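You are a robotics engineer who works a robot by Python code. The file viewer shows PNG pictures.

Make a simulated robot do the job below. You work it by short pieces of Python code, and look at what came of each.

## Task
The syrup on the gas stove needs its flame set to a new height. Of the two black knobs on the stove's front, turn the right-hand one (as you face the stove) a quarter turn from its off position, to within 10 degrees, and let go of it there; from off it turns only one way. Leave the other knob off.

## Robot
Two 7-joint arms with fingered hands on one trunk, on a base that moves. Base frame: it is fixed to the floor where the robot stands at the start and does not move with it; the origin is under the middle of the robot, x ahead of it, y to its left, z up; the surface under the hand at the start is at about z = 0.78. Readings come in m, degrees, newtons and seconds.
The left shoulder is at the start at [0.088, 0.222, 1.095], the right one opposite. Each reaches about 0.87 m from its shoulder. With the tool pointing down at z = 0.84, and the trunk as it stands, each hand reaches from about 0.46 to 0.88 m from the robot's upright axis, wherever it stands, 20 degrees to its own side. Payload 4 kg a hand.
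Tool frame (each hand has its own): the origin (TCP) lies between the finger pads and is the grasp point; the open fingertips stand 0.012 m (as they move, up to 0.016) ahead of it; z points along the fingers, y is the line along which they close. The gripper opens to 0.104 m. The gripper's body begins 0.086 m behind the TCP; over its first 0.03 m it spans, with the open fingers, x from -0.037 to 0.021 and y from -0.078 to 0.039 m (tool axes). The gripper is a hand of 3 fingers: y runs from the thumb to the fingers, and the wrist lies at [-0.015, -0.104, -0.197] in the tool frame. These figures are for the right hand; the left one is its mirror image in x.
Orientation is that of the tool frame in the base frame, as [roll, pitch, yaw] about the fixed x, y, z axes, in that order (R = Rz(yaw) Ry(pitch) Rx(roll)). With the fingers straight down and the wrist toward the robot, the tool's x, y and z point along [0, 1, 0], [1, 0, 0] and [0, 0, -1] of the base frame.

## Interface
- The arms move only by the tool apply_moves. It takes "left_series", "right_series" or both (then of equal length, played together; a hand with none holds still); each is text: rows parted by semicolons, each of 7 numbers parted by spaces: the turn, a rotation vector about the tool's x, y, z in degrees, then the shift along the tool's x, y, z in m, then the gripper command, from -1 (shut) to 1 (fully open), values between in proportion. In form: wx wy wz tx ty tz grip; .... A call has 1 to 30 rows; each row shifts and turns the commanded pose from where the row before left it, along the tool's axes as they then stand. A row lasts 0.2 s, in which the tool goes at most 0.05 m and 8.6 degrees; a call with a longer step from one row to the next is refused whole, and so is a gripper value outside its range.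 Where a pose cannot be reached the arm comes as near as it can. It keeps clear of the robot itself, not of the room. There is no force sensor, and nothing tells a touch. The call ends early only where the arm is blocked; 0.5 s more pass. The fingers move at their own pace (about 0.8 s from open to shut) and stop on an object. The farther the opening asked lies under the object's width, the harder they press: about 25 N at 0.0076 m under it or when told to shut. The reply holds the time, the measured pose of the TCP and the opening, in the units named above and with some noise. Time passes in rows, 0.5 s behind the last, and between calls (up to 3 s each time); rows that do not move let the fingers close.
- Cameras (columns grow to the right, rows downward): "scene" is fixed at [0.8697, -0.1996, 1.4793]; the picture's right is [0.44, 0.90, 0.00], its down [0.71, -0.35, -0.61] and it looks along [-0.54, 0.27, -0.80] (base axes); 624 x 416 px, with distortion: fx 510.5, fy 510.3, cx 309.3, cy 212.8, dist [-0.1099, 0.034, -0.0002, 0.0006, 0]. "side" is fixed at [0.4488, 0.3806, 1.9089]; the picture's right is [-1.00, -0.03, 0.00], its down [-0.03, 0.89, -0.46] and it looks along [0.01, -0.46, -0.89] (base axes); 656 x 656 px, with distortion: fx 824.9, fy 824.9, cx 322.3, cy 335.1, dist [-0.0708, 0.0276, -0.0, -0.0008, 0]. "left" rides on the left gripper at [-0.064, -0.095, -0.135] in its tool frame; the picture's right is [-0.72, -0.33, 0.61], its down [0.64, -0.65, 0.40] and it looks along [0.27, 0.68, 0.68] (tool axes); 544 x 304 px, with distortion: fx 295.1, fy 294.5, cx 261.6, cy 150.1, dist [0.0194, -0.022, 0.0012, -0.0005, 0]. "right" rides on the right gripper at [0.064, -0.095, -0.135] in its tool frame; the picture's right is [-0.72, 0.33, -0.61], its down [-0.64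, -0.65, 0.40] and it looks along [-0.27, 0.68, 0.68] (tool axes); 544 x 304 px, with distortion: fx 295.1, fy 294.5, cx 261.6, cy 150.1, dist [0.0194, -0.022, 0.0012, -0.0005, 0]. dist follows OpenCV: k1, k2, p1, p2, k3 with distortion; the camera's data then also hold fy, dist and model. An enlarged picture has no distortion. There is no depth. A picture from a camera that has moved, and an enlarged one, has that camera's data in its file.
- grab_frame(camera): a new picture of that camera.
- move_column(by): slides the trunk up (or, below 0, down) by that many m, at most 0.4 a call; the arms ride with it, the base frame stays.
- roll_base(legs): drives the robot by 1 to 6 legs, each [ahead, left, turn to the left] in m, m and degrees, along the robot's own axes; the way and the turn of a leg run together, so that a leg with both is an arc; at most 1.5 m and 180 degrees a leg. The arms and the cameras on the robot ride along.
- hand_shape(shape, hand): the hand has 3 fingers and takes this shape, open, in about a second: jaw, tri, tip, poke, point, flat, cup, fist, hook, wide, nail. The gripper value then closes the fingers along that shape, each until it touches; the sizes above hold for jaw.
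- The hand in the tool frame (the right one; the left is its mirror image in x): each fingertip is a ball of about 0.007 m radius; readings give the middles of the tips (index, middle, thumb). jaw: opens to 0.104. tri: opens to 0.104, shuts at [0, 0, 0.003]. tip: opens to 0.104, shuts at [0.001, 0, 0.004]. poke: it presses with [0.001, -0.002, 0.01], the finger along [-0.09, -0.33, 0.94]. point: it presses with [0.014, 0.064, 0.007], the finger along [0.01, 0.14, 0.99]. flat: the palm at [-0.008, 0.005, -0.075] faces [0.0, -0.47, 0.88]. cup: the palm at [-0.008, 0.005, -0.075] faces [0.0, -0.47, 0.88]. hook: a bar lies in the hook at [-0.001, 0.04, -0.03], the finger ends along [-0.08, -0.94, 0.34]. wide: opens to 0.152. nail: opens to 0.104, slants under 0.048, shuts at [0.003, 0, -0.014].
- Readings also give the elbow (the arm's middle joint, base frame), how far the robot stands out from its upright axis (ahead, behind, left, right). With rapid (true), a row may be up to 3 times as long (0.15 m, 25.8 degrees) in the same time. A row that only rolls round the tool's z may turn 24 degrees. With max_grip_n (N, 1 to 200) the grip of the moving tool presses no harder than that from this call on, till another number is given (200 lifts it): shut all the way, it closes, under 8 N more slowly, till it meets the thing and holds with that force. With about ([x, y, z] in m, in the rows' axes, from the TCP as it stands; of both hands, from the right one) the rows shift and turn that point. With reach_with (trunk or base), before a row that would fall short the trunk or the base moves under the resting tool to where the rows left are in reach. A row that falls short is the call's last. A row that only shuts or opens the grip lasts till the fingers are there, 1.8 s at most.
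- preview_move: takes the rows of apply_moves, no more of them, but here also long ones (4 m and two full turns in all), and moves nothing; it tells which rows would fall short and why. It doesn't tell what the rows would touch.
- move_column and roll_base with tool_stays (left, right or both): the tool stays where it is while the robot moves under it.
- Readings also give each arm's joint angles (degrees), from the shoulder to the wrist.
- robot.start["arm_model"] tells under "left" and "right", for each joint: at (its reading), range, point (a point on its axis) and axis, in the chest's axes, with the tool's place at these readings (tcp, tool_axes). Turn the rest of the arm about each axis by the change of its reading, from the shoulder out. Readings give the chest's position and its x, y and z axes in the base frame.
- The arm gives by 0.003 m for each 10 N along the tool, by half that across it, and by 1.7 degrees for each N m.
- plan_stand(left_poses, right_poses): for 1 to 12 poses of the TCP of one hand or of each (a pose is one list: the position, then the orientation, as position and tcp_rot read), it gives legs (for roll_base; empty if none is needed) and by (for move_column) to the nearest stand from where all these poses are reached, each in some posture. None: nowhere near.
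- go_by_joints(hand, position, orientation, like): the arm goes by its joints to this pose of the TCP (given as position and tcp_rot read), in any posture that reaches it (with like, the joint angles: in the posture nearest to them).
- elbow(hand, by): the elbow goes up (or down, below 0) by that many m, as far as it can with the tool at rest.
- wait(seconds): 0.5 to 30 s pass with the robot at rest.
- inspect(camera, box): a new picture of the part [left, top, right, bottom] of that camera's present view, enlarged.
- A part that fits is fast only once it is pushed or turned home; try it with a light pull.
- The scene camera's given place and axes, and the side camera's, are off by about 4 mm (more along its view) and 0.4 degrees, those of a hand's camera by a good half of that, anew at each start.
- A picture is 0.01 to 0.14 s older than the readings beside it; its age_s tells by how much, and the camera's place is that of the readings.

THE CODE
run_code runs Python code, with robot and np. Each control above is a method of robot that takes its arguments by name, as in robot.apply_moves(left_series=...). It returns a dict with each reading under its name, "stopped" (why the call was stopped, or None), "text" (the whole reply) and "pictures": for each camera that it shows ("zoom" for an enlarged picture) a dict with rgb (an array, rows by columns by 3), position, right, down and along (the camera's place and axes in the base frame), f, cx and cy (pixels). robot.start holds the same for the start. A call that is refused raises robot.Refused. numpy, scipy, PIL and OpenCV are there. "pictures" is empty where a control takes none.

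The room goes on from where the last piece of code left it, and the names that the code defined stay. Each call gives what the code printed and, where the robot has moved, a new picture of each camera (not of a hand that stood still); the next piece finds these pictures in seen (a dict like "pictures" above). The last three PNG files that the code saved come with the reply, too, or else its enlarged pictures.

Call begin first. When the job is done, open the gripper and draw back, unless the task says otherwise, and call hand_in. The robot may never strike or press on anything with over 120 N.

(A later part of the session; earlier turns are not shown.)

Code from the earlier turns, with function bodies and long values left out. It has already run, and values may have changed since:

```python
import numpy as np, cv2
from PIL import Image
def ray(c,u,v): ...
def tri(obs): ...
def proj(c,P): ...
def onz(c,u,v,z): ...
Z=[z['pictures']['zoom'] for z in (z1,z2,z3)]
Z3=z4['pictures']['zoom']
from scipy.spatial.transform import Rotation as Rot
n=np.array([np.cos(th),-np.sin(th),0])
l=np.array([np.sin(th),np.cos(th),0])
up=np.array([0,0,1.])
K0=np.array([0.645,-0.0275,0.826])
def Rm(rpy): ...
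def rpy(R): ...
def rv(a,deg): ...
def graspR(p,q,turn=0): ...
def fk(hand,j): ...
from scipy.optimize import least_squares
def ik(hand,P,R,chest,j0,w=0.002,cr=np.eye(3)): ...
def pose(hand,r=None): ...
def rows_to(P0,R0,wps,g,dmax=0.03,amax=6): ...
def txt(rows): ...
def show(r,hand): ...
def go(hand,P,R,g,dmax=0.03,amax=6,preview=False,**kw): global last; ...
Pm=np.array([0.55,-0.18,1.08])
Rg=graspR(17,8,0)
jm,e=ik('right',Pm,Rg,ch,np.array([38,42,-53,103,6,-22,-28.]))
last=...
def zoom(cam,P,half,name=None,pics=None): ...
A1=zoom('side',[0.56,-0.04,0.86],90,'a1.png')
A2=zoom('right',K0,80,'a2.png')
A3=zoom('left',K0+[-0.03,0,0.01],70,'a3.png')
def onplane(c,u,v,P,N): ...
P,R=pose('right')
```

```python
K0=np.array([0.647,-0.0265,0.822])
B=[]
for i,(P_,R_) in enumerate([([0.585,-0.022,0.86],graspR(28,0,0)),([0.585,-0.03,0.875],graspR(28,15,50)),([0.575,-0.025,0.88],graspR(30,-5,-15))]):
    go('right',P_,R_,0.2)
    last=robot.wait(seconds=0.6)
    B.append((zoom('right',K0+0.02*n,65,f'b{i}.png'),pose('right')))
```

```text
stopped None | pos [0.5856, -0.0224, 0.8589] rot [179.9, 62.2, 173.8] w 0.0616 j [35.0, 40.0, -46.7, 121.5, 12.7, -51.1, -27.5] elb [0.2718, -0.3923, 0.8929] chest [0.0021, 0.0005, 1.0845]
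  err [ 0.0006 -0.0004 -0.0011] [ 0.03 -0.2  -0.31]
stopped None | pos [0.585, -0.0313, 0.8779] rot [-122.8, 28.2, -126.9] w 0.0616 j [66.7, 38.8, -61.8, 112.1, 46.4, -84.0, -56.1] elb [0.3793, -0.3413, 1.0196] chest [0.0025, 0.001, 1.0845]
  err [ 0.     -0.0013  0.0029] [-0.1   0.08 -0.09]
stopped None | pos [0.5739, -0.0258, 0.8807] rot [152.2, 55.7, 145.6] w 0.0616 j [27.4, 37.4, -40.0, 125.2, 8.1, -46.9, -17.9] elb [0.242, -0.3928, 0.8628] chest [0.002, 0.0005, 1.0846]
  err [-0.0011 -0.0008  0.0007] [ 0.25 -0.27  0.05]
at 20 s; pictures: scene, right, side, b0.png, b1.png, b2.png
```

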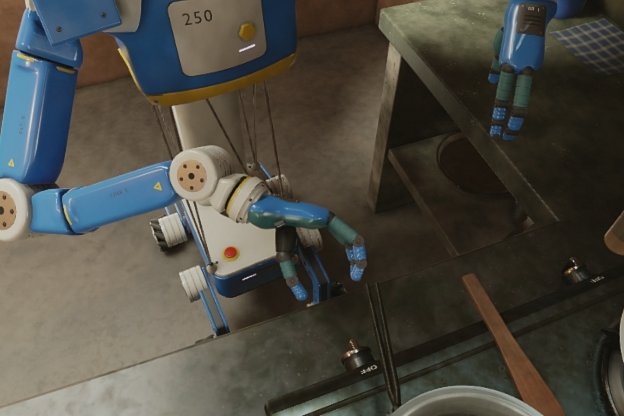

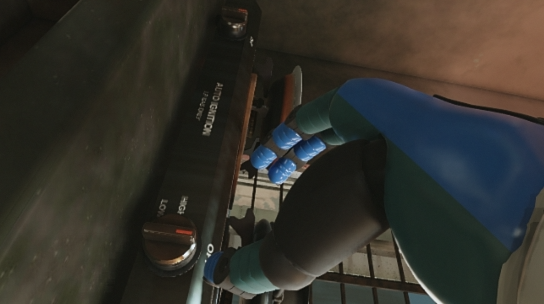

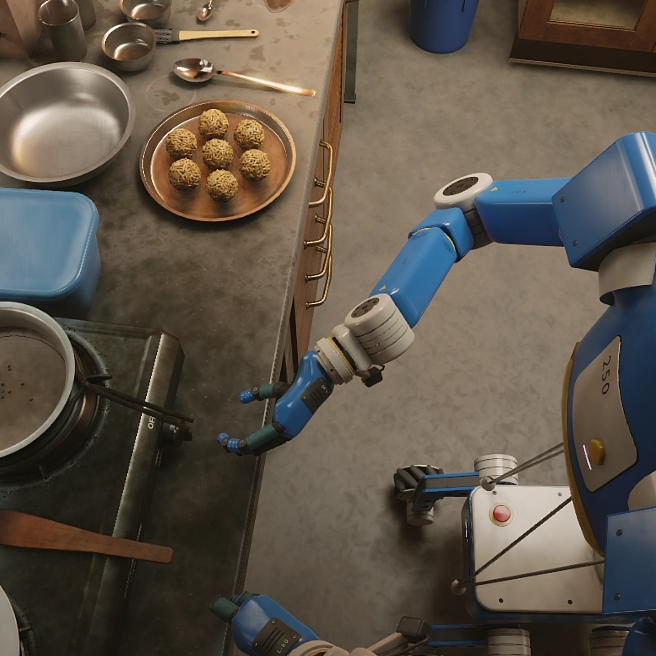

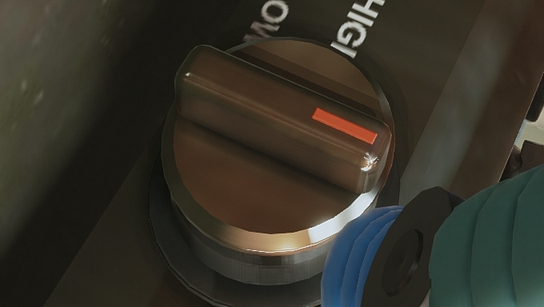

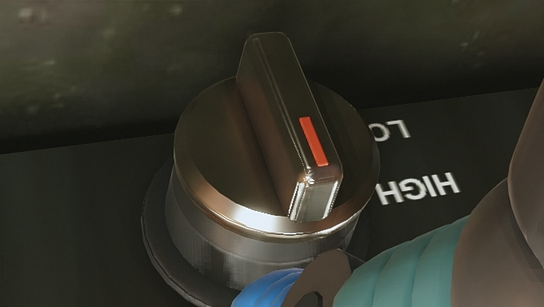

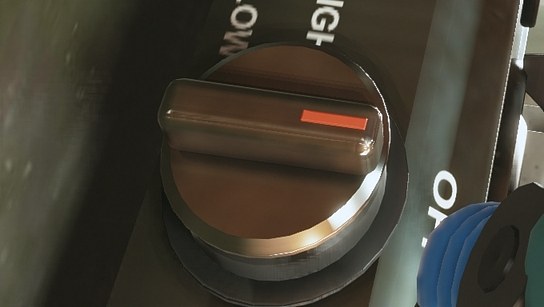

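```python
def redmark(c):
    im=c['rgb'].astype(float)
    m=((im[...,0]>150)&(im[...,0]>1.9*im[...,1])&(im[...,0]>2.2*im[...,2])).astype(np.uint8)
    k,lab,st,ce=cv2.connectedComponentsWithStats(m)
    i=1+np.argmax(st[1:,4]); ys,xs=np.nonzero(lab==i)
    return np.stack([xs,ys],1).astype(float)
views=[A2]+[b[0] for b in B]+[Z[1]]
cs=[redmark(c).mean(0) for c in views];print(cs)
print('red centre',tri([(c,*p) for c,p in zip(views,cs)]))
print('red centre close',tri([(c,*p) for c,p in zip(views[:4],cs[:4])]))
print('top',tri([(B[0][0],375,138),(B[1][0],322,165),(B[2][0],366,124),(A2,329,183),(Z[1],203,203)]))
print('bot',tri([(B[0][0],314,114),(B[1][0],305,118),(B[2][0],302,116),(A2,284,159),(Z[1],197,224)]))
RC=tri([(c,*p) for c,p in zip(views,cs)])[0]
def ang(c,RC=RC):
    pts=np.array([onplane(c,u,v,RC,n) for u,v in redmark(c)])
    q=np.stack([pts@l,pts@up],1);m=q.mean(0);U,S_,Vt=np.linalg.svd(q-m,full_matrices=False);d=Vt[0]
    if d@[0.7,0.7]<0:d=-d
    return round(float(np.degrees(np.arctan2(d[0],d[1]))),1),m.round(4),(S_/np.sqrt(len(q))*np.sqrt(12)).round(4)
for c in views+[Z[2],A3]:print(ang(c))
# disc: outer rim points
rim={0:[(164,120),(163,160),(180,205),(215,241),(265,254),(315,246),(365,210),(392,150),(385,95),(350,56),(290,37),(245,43)],
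     1:[(174,150),(185,192),(215,220),(270,238),(325,232),(365,205),(380,165),(368,125),(335,93),(215,83),(185,110)],
     2:[(162,170),(175,212),(210,245),(260,258),(315,249),(360,215),(385,165),(387,115),(365,72),(320,46),(270,42),(220,60)]}
def res(x):
    C=x[:3];out=[]
    for k,pp in rim.items():
        for u,v in pp: out.append(np.linalg.norm(onplane(B[k][0],u,v,C,n)-C)-x[3])
    return np.array(out)
s=least_squares(res,[0.665,-0.028,0.822,0.021]);print(s.x,np.std(s.fun))
C=s.x[:3];print('C-RC in n,l,up',(C-RC)@n,(C-RC)@l,(C-RC)@up)
def overlay(c,C,circ,name,extra=()):
    im=c['rgb'].copy()
    for d,r in circ:
        a=np.linspace(0,2*np.pi,50)
        for u,v in proj(c,C+d*n+r*(np.outer(np.cos(a),l)+np.outer(np.sin(a),up))): cv2.circle(im,(int(round(u)),int(round(v))),1,(0,255,0),-1)
    for p in extra:
        u,v=proj(c,p)[0];cv2.drawMarker(im,(int(round(u)),int(round(v))),(0,255,255),0,8,1)
    return im
circ=[(0,s.x[3]),(0.022,0.025)]
ims=[overlay(c,C,circ,None) for c in (B[1][0],B[2][0],Z[1],A3)]
Image.fromarray(np.vstack([np.hstack(ims[:2]),np.hstack(ims[2:])])).save('ov.png')
Image.fromarray(overlay(Z[0],C,circ,None)).save('ov2.png')
Image.fromarray(overlay(Z3,C,circ,None)).save('ov3.png')
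```

```text
[array([305.26943005, 169.30829016]), array([343.47014925, 125.23432836]), array([312.84016393, 140.91803279]), array([332.58558559, 119.12912913]), array([199.28205128, 212.79487179])]
red centre (array([ 0.6491, -0.0248,  0.8339]), [0.0003, 0.0009, 0.0012, 0.0005, 0.0003])
red centre close (array([ 0.6489, -0.0249,  0.834 ]), [0.0003, 0.001, 0.0011, 0.0006])
top (array([ 0.6491, -0.0249,  0.8402]), [0.0012, 0.0012, 0.0005, 0.0003, 0.0003])
bot (array([ 0.6483, -0.0252,  0.8284]), [0.0009, 0.0007, 0.0005, 0.0004, 0.0001])
(0.4, array([0.0408, 0.8337]), array([0.0117, 0.002 ]))
(0.3, array([0.0419, 0.8337]), array([0.0116, 0.002 ]))
(0.1, array([0.0397, 0.834 ]), array([0.0119, 0.0021]))
(0.4, array([0.041 , 0.8345]), array([0.0117, 0.0021]))
(-0.2, array([0.0413, 0.8338]), array([0.0121, 0.0021]))
(0.4, array([0.0336, 0.8315]), array([0.012 , 0.0019]))
(0.4, array([0.0317, 0.8303]), array([0.0116, 0.0018]))
[ 0.66542883 -0.02646945  0.82217076  0.02197511] 0.0008590600797062878
C-RC in n,l,up 0.01641394563469093 -1.0775142617593126e-05 -0.01172924435869882
at 20 s; pictures: ov.png, ov2.png, ov3.png
```

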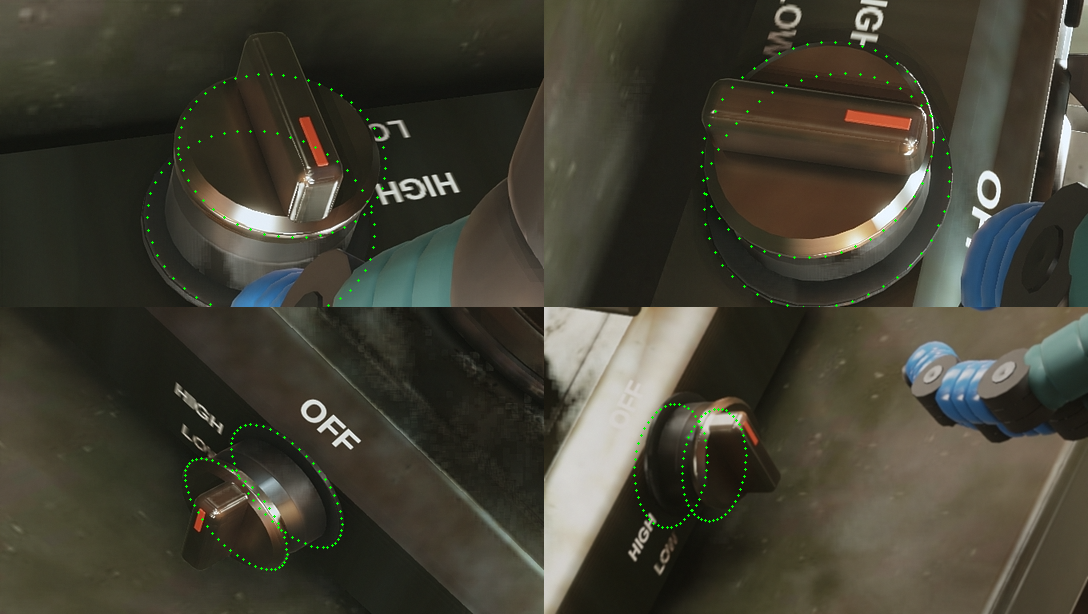

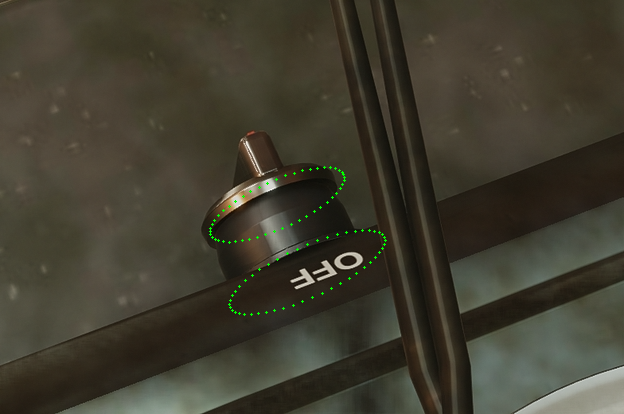

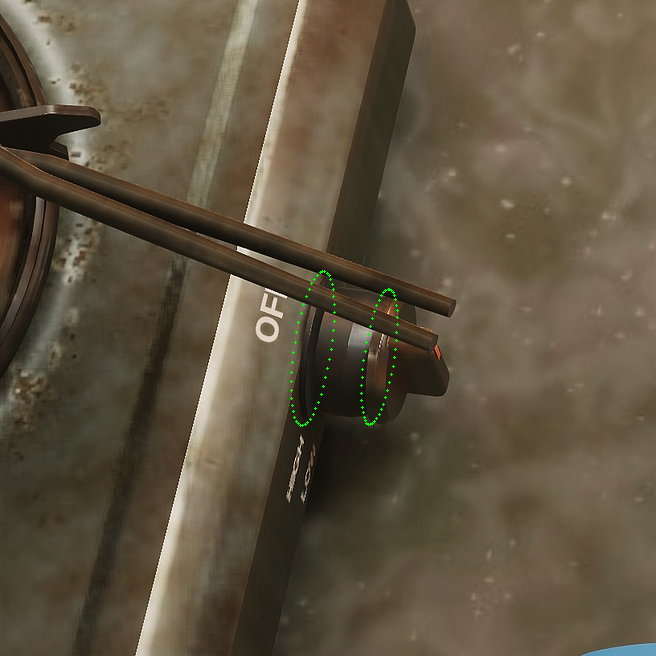

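```python
C0=np.array([0.664,-0.028,0.822])
R1=graspR(28,0,-12)
go('right',C0-0.045*n+[0,0,0.012],R1,0.2,dmax=0.015)
last=robot.wait(seconds=0.6)
def tips(hand='right'):
    P,R=pose(hand);return P+np.array(last[hand+'_fingertips'])@R.T
def tipov(c,C=None):
    im=c['rgb'].copy()
    for t in tips():
        u,v=proj(c,t)[0];r=0.007*c['f']/((t-c['position'])@c['along'])
        cv2.circle(im,(int(round(u*16)),int(round(v*16))),int(r*16),(255,255,0),1,cv2.LINE_AA,4)
    if C is not None:
        a=np.linspace(0,2*np.pi,40)
        for u,v in proj(c,C+0.022*(np.outer(np.cos(a),l)+np.outer(np.sin(a),up))): cv2.circle(im,(int(round(u)),int(round(v))),1,(0,255,0),-1)
    return im
def look(Pc,C=None,hs=(110,60,50,60)):
    out={}
    for cam,h in zip(('right','scene','side','left'),hs): out[cam]=zoom(cam,Pc,h)
    Image.fromarray(np.vstack([tipov(out['right'],C),tipov(out['left'],C)])).resize((816,921),Image.LANCZOS).save('l1.png')
    Image.fromarray(tipov(out['scene'],C)).save('l2.png');Image.fromarray(tipov(out['side'],C)).save('l3.png')
    return out
L=look(C0-0.025*n,C0);print(tips())
```

```text
stopped None | pos [0.6191, -0.0201, 0.8337] rot [155.9, 59.6, 153.0] w 0.0616 j [30.4, 37.7, -44.5, 112.1, 9.4, -33.2, -22.4] elb [0.2527, -0.3872, 0.8749] chest [0.0024, 0.0006, 1.0846]
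  err [-0.0001  0.0034 -0.0003] [-0.06  0.17 -0.07]
[[ 0.62311523  0.01875155  0.83462302]
 [ 0.63162665  0.0144469   0.84931505]
 [ 0.61737351 -0.0586899   0.82419638]]
at 22 s; pictures: scene, right, side, l1.png, l2.png, l3.png
```

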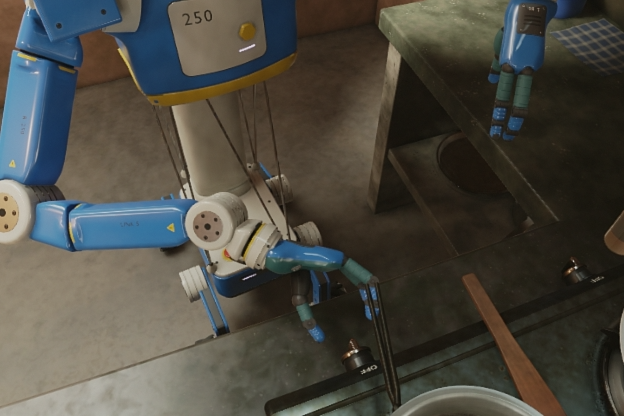

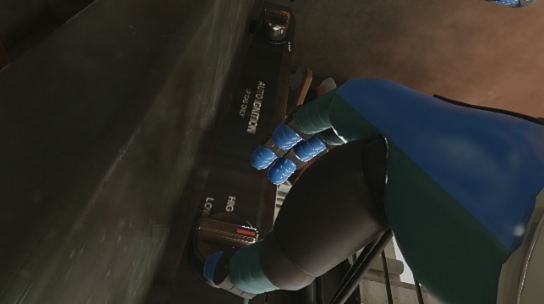

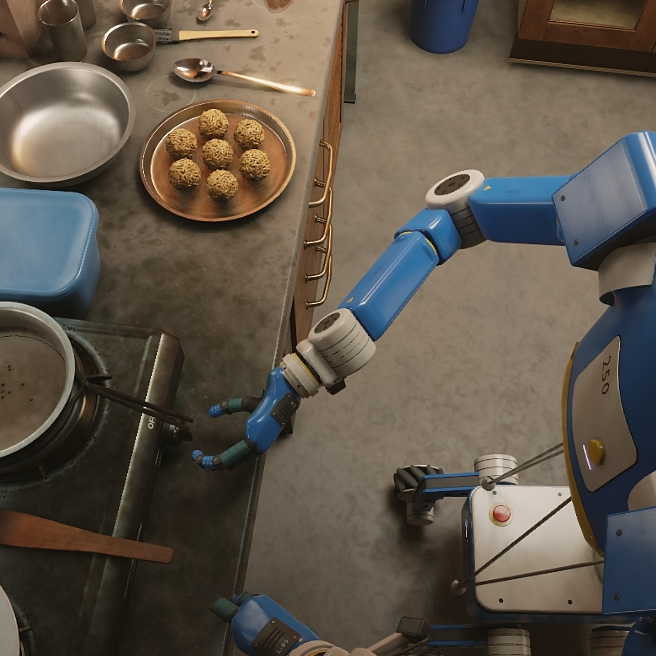

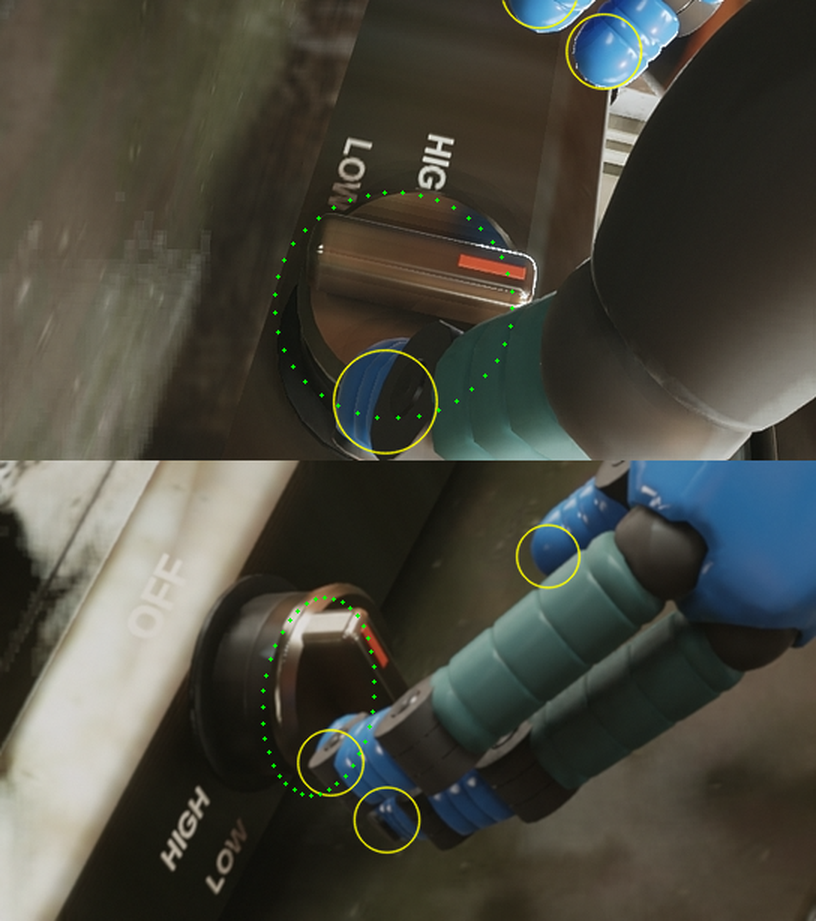

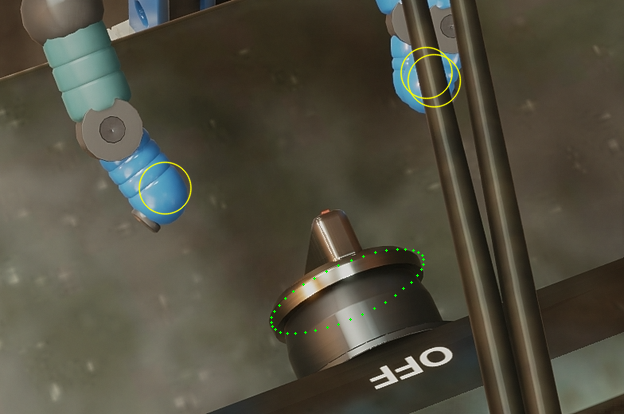

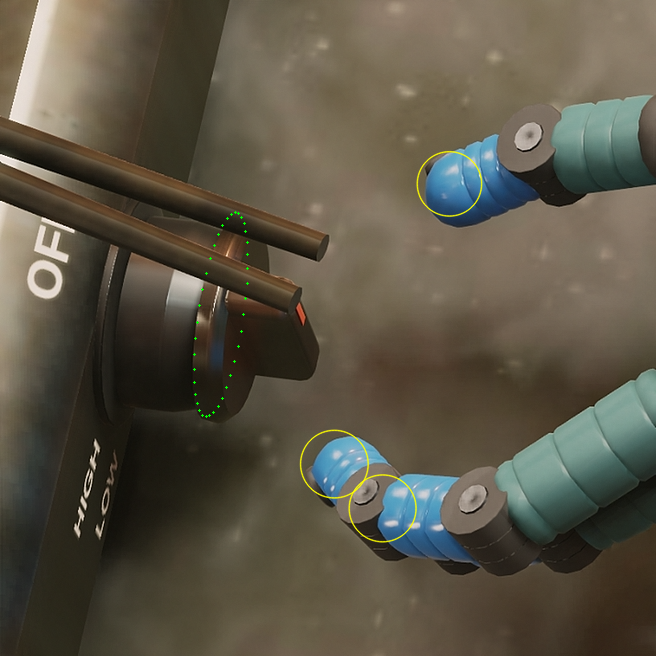

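```python
for i in range(3):
    last=robot.wait(seconds=0.5)
    c=zoom('right',C0-0.015*n,60,'c0.png')
    print(last['right_position'],last['right_tcp_rot'],c['position'],c['along'],ang(c),redmark(c).mean(0))
print(ang(L['right']),L['right']['position'],L['right']['along'])
P,R=pose('right');print(P+R@[0.064,-0.095,-0.135])
p,r,_=fk('right',last['right_joint angles']);CR=np.array(last['chest axes']).T
print(np.array(last['chest position'])+CR@p, rpy(CR@r))
print(last['text'])
```

```text
[0.6187, -0.0202, 0.8339] [155.9, 59.5, 153.1] [ 0.4605 -0.0997  0.8233] [0.7909 0.609  0.0605] (0.4, array([0.0416, 0.8373]), array([0.0117, 0.002 ])) [378.64192578 164.56168506]
[0.6187, -0.0202, 0.8339] [155.9, 59.5, 153.1] [ 0.4605 -0.0997  0.8233] [0.7909 0.6089 0.0604] (0.4, array([0.0415, 0.8373]), array([0.0117, 0.002 ])) [378.74193548 164.55947581]
[0.6187, -0.0202, 0.8339] [155.9, 59.5, 153.1] [ 0.4605 -0.0997  0.8233] [0.7909 0.6089 0.0604] (0.5, array([0.0415, 0.8373]), array([0.0117, 0.002 ])) [378.49253731 164.62686567]
(0.2, array([0.0416, 0.8373]), array([0.0116, 0.0018])) [ 0.4605 -0.0997  0.8233] [0.7908 0.6091 0.0605]
[ 0.46067261 -0.09908201  0.82161289]
[ 0.61578363 -0.02065921  0.83726333] [155.51926698  59.62068509 152.76579409]
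time_s: 23.0
left_position: [0.4994, 0.2706, 1.0221]
left_tcp_rot: [179.9, 0.2, 54.7]
left_grip_width: 0.1034
left_shape: jaw
left_fingertips: [[-0.0066, 0.0586, 0.0036], [0.0114, 0.06, 0.0042], [0.0002, -0.0591, 0.0025]]
left_joint angles: [36.5, 76.7, -5.5, 117.8, 91.1, -82.9, 8.9]
left_elbow: [0.2045, 0.5221, 1.0622]
right_position: [0.6187, -0.0202, 0.8339]
right_tcp_rot: [155.9, 59.5, 153.1]
right_grip_width: 0.0616
right_shape: jaw
right_fingertips: [[0.0063, 0.0384, 0.0039], [-0.0112, 0.0381, 0.0046], [0.0001, -0.0397, 0.003]]
right_joint angles: [30.4, 37.8, -44.5, 112.2, 9.5, -33.2, -22.4]
right_elbow: [0.2527, -0.3872, 0.8749]
trunk travel left (down, up): [-0.5, 0.44]
robot x, y, heading: [-0.0029, -0.0014, 0.0]
stands out: [0.643, 0.346, 0.598, 0.463]
chest position: [0.0022, 0.0006, 1.0845]
chest axes: [[1.0, 0.0, -0.0023], [0.0, 1.0, -0.0009], [0.0023, 0.0009, 1.0]]
at 23 s; pictures: scene, side, c0.png
```

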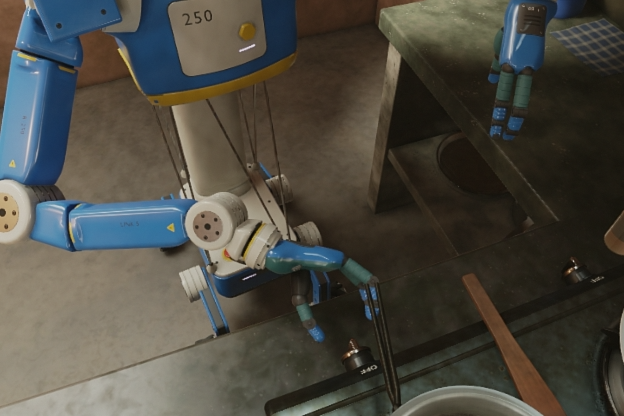

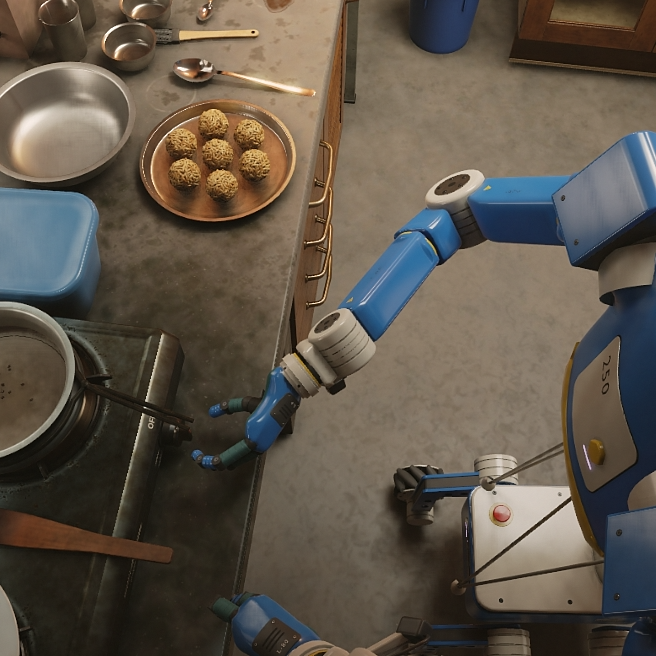

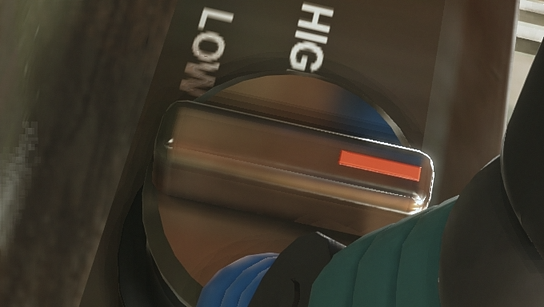

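```python
G=np.array([-0.0012,0,0.0037])
def knob_seen(c):
    a,m,_=ang(c)
    a_=np.radians(a)
    lc=m[0]-0.0117*np.sin(a_);zc=m[1]-0.0117*np.cos(a_)
    return a, n*(C@n)+l*lc+up*zc
Ck=np.array([0.665,-0.0265,0.8255])
R1=graspR(21,0,-6)
go('right',Ck-0.025*n-R1@G,R1,0.2,dmax=0.008,amax=3)
last=robot.wait(seconds=0.5)
c=zoom('right',Ck-0.015*n,60); a,Cs=knob_seen(c);print(a,Cs)
L=look(C0-0.012*n,Cs,hs=(130,60,50,60));print(tips())
```

```text
stopped None | pos [0.6377, -0.0274, 0.8262] rot [164.1, 68.2, 159.6] w 0.0616 j [30.4, 35.9, -45.5, 108.4, 1.6, -32.2, -25.9] elb [0.2576, -0.3791, 0.8656] chest [0.0024, 0.0007, 1.0845]
  err [ 0.0014 -0.0038  0.0005] [-0.16  0.06  0.22]
0.5 [ 0.66545774 -0.02618484  0.82300045]
[[ 0.6431076   0.01090686  0.82271366]
 [ 0.64980552  0.00826188  0.83868151]
 [ 0.63657353 -0.06714635  0.82074821]]
at 25 s; pictures: scene, right, side, l1.png, l2.png, l3.png
```

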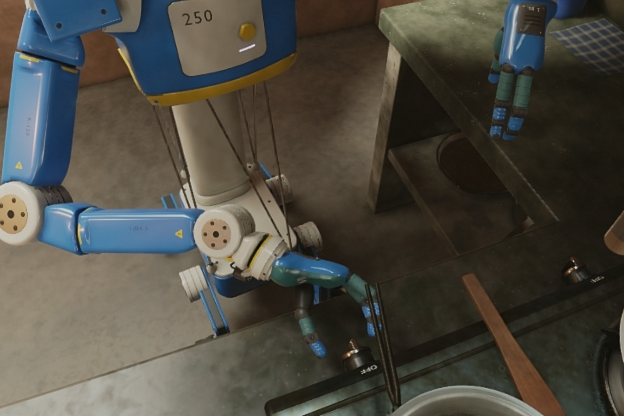

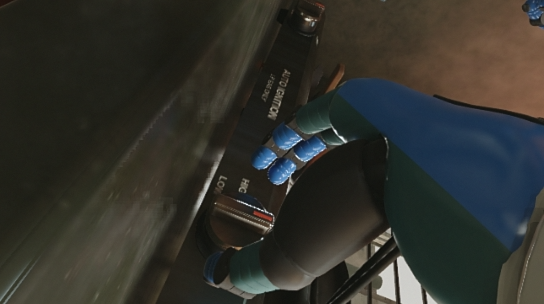

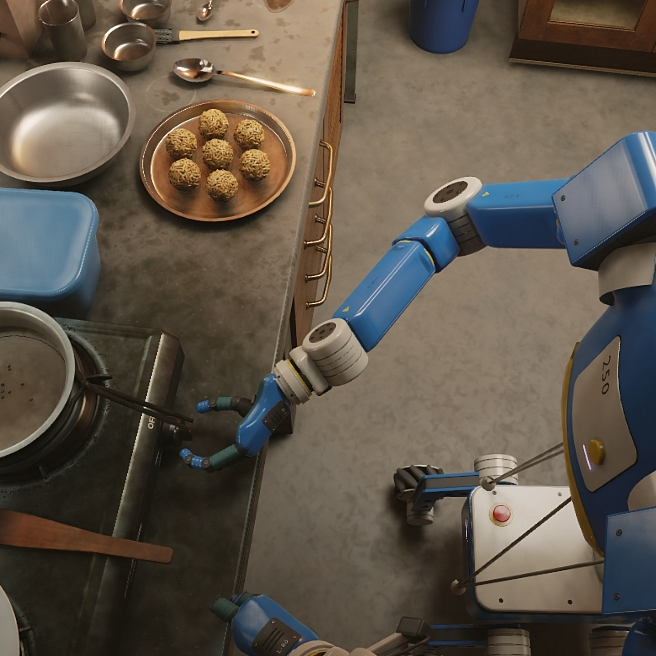

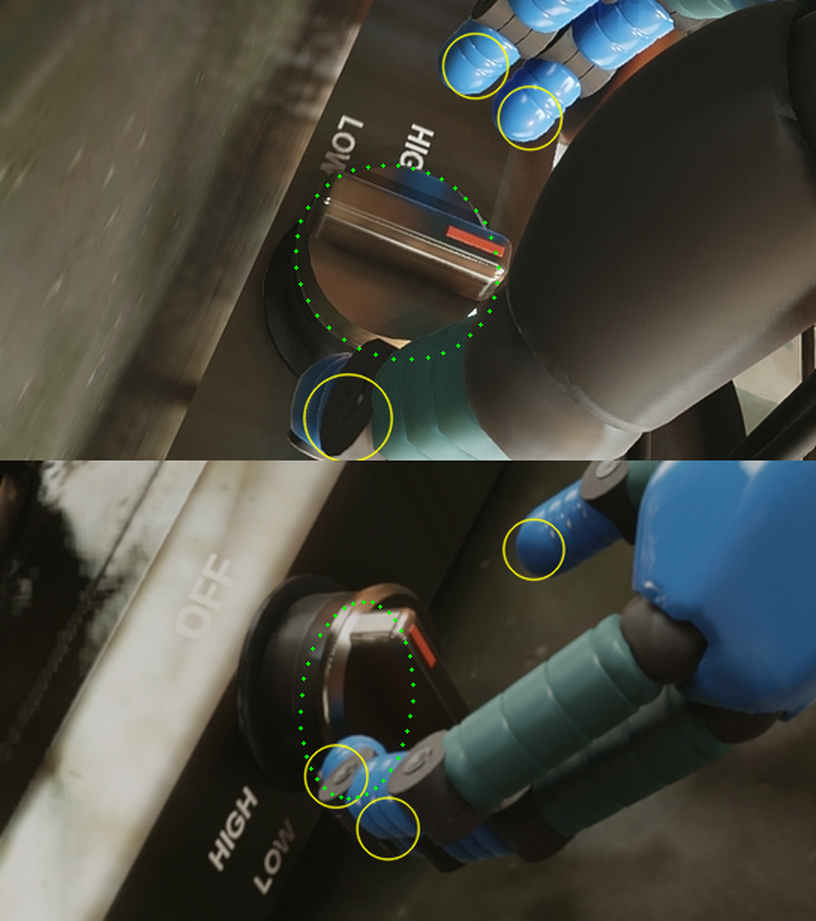

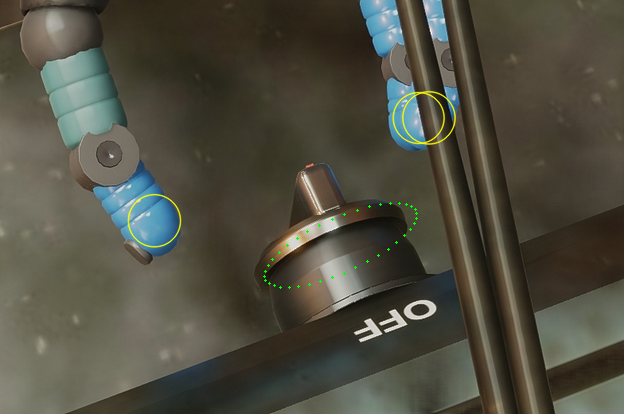

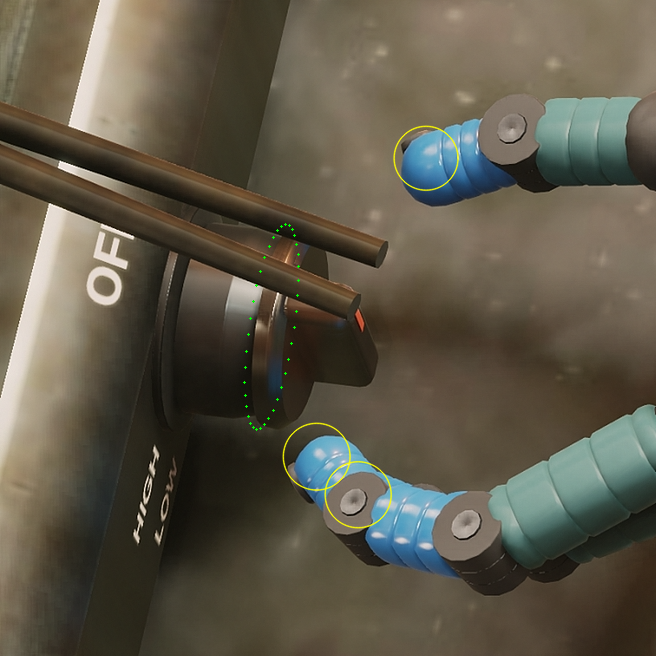

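```python
Ck=np.array([0.665,-0.0268,0.8235])
go('right',Ck+0.0045*n-R1@G,R1,0.2,dmax=0.005,amax=3)
last=robot.wait(seconds=0.5)
c=zoom('right',Ck-0.015*n,70,'c0.png'); a,Cs=knob_seen(c);print(a,Cs)
P,R=pose('right');d=P+R@G-Cs;print('grasp point - knob (n,l,up)',d@n,d@l,d@up)
L=look(C0-0.005*n,Cs,hs=(130,60,50,60));print(tips())
```

```text
stopped None | pos [0.6671, -0.0244, 0.8231] rot [163.8, 68.3, 159.2] w 0.0616 j [34.2, 34.6, -46.2, 102.0, 3.7, -29.0, -26.1] elb [0.2761, -0.3698, 0.8762] chest [0.0024, 0.0007, 1.0845]
  err [ 0.0015  0.0025 -0.0006] [-0.09 -0.08  0.1 ]
0.4 [ 0.6654497  -0.02626402  0.82140029]
grasp point - knob (n,l,up) 0.004998810529846389 0.0024103708944318027 0.0019937287143014792
[[ 0.6721076   0.01460686  0.82031366]
 [ 0.67880552  0.01196188  0.83628151]
 [ 0.66557353 -0.06344635  0.81834821]]
at 27 s; pictures: scene, right, side, l1.png, l2.png, l3.png
```

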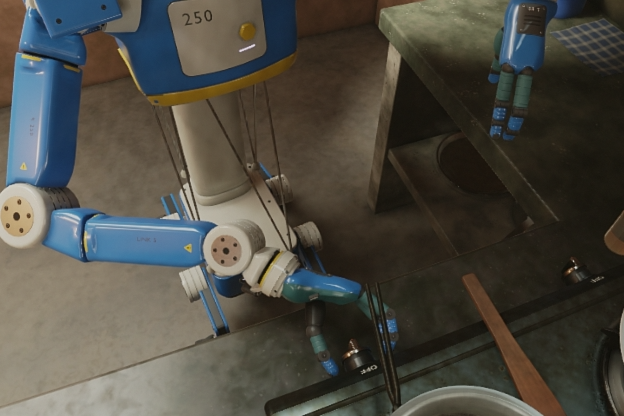

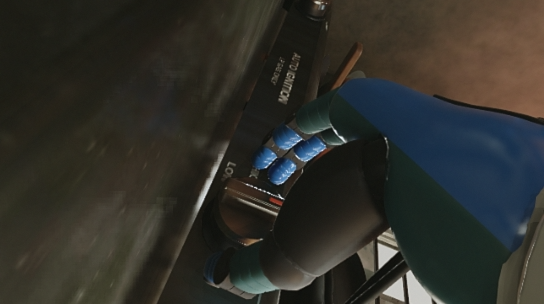

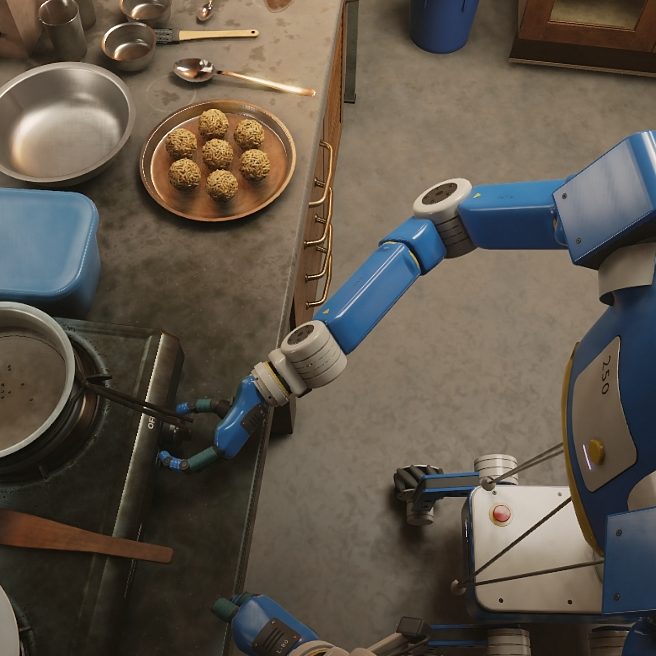

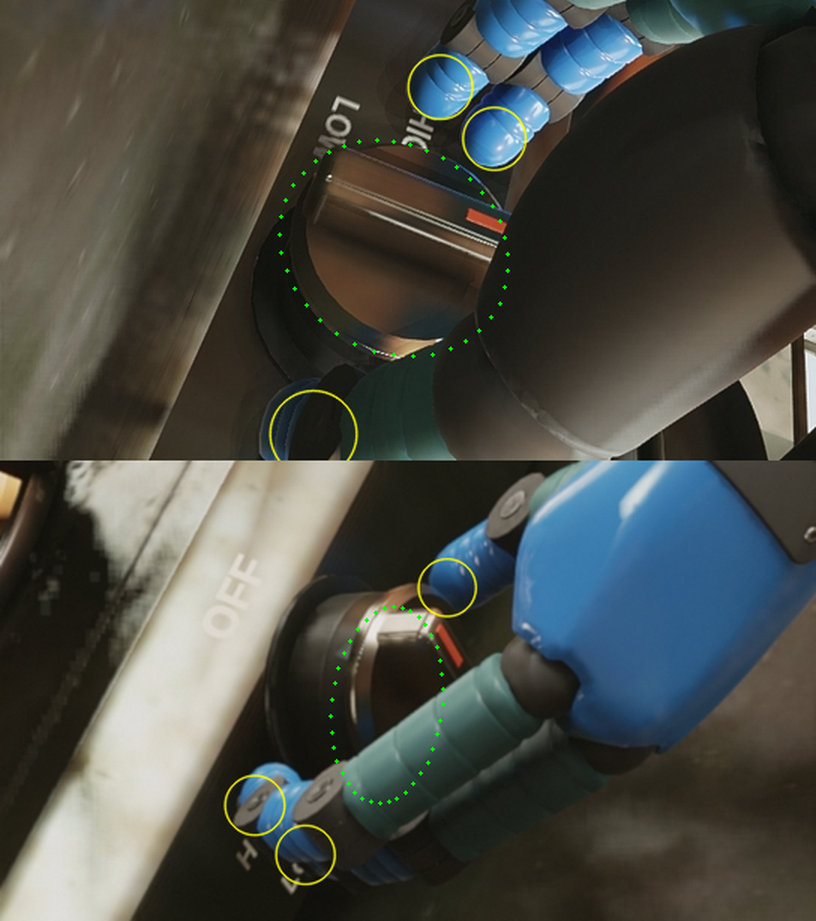

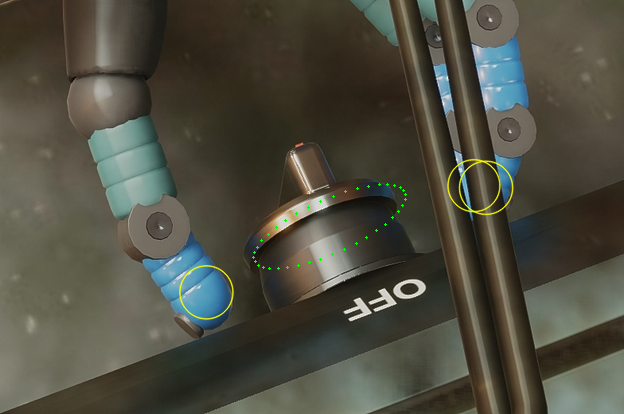

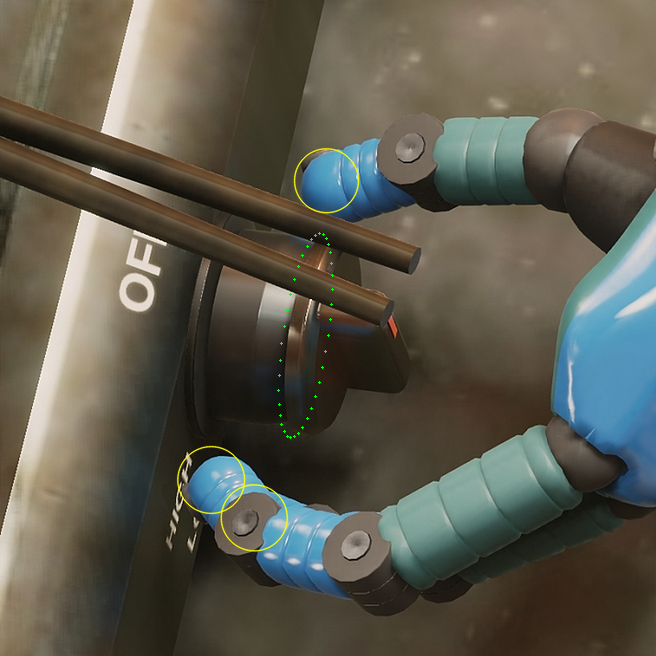

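```python
def shift(d,g,**kw):
    global last
    P,R=pose('right');t=R.T@np.array(d)
    last=robot.apply_moves(right_series=txt([[0,0,0,*t,g]]),**kw);show(last,'right')
shift(-0.0025*l-0.001*n,0.2)
P,R=pose('right');d=P+R@G-np.array([0.6654,-0.0263,0.823]);print('grasp point - knob (n,l,up)',d@n,d@l,d@up)
last=robot.apply_moves(right_series='0 0 0 0 0 0 -1; 0 0 0 0 0 0 -1',max_grip_n=16);show(last,'right');print(last['right_fingertips'])
L=look(C0-0.005*n,None,hs=(130,60,50,60));print(tips())
```

```text
stopped None | pos [0.6647, -0.0263, 0.8233] rot [163.9, 68.2, 159.2] w 0.0616 j [33.8, 35.0, -46.1, 102.5, 3.6, -29.1, -26.1] elb [0.2725, -0.3721, 0.8751] chest [0.0023, 0.0005, 1.0845]
grasp point - knob (n,l,up) 0.0031877961598340593 -4.925120878010683e-05 9.401383504836769e-05
stopped None | pos [0.665, -0.0261, 0.8223] rot [163.9, 68.2, 159.3] w 0.0338 j [33.9, 35.0, -46.2, 102.4, 3.7, -29.0, -26.1] elb [0.2725, -0.3721, 0.8751] chest [0.0026, 0.0005, 1.0845]
[[0.006, 0.0242, 0.0043], [-0.0111, 0.0221, 0.0037], [-0.0001, -0.0267, 0.0027]]
[[ 0.66931517 -0.0016004   0.81768709]
 [ 0.67448873 -0.00589007  0.83356201]
 [ 0.66491586 -0.05269092  0.81867976]]
at 29 s; pictures: scene, right, side, l1.png, l2.png, l3.png
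```

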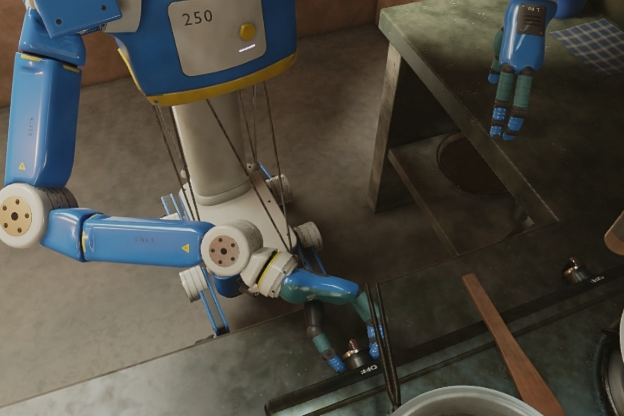

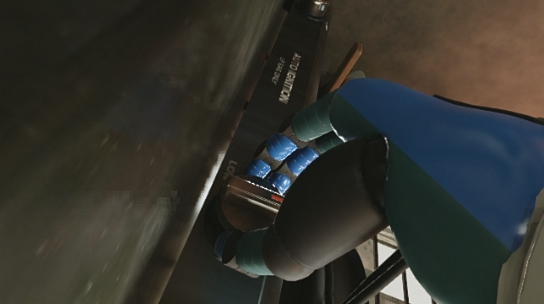

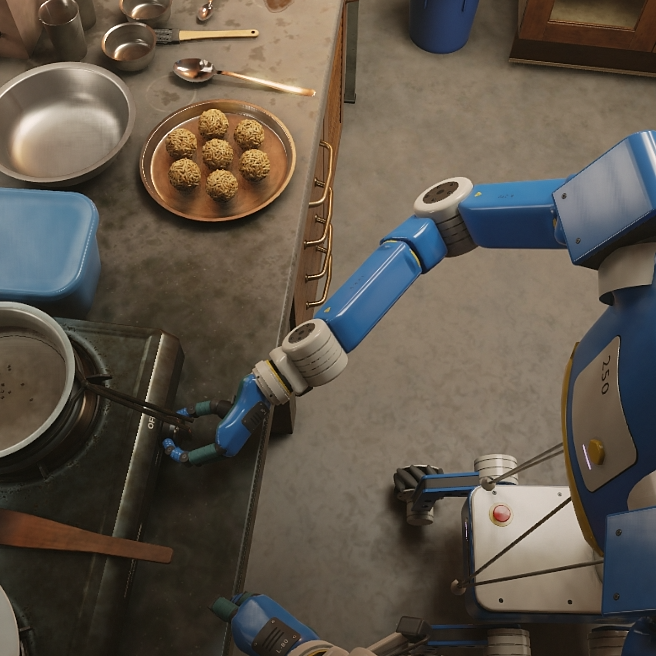

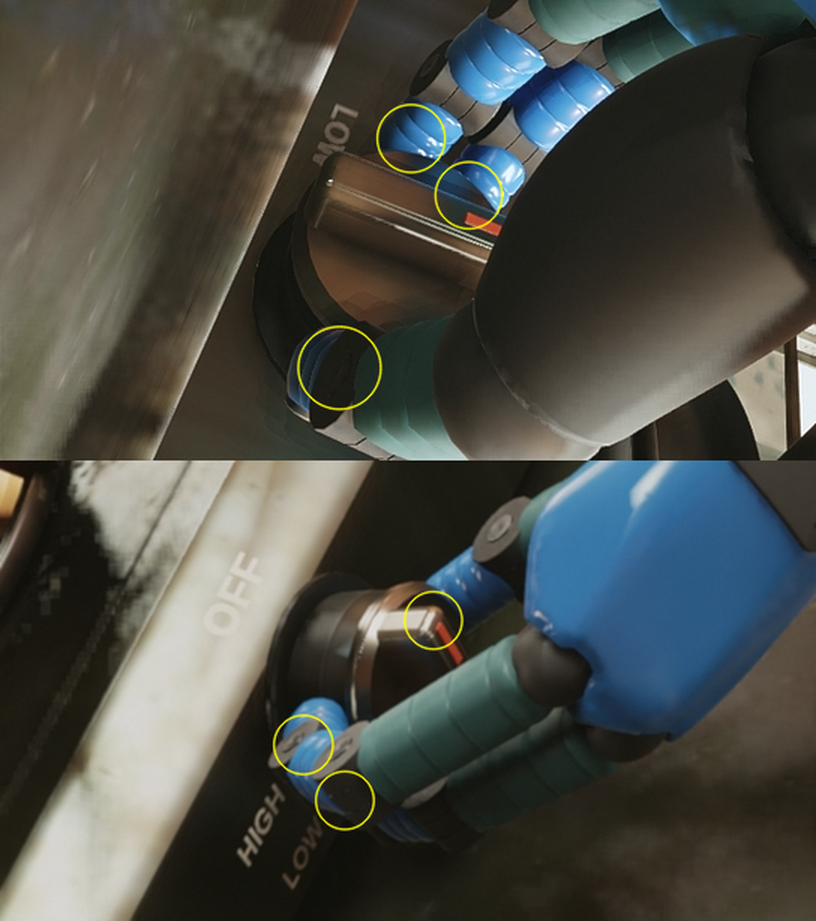

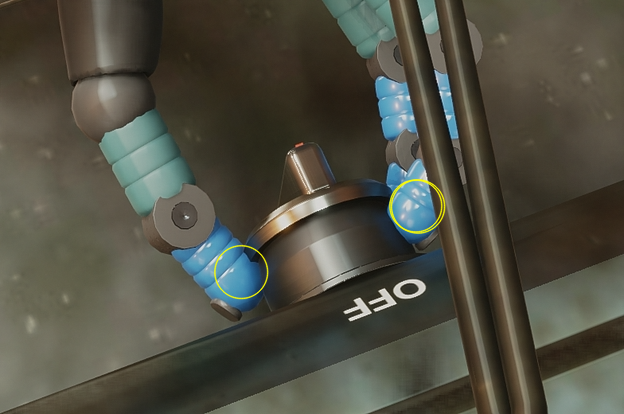

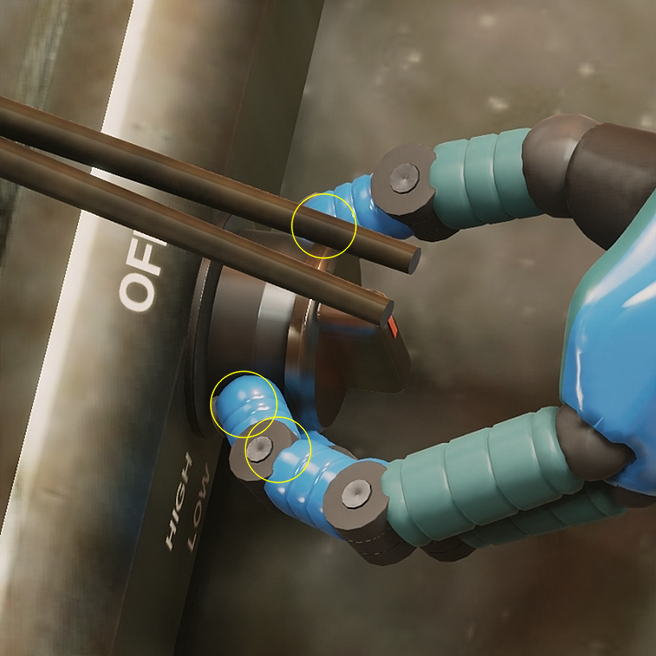

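```python
def axis_pt():
    T=tips();q=np.stack([T@l,T@up],1)
    s=least_squares(lambda x:np.linalg.norm(q-x[:2],axis=1)-x[2],[*q.mean(0),0.026])
    return n*(T@n).mean()+l*s.x[0]+up*s.x[1],s.x[2]
AP,rr=axis_pt();print(AP,rr)
def turn(deg,AP,step=2.5,g=-1):
    global last
    P,R=pose('right');N=int(np.ceil(abs(deg)/step))
    w=R.T@(-n)*deg/N
    last=robot.apply_moves(right_series=txt([[*w,0,0,0,g]]*N),about=[float(x) for x in R.T@(AP-P)]);show(last,'right')
    P1,R1_=pose('right');print('turned',np.degrees(Rot.from_matrix(R1_@R.T).as_rotvec())@(-n),last['right_fingertips'],axis_pt())
turn(15,AP)
L=look(C0-0.005*n,None,hs=(130,60,50,60))
for k in ('right','left'):
    try: print(k,ang(L[k]))
    except Exception as e: print(k,e)
```

```text
[ 0.66883942 -0.02728489  0.82002697] 0.025707788368903906
stopped None | pos [0.6652, -0.0263, 0.8224] rot [-155.8, 67.1, -163.3] w 0.0307 j [42.6, 37.5, -53.5, 103.6, 9.1, -41.6, -32.5] elb [0.3069, -0.3712, 0.9113] chest [0.0031, 0.0016, 1.0836]
turned 15.089678646211558 [[0.0058, 0.0229, 0.0035], [-0.0111, 0.0221, 0.0037], [-0.0001, -0.0267, 0.0027]] (array([ 0.66875962, -0.02812047,  0.8225931 ]), np.float64(0.025249742590457838))
right (14.2, array([0.0435, 0.832 ]), array([0.0063, 0.0017]))
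left (16.1, array([0.0351, 0.8307]), array([0.0118, 0.0013]))
at 31 s; pictures: scene, right, side, l1.png, l2.png, l3.png
```

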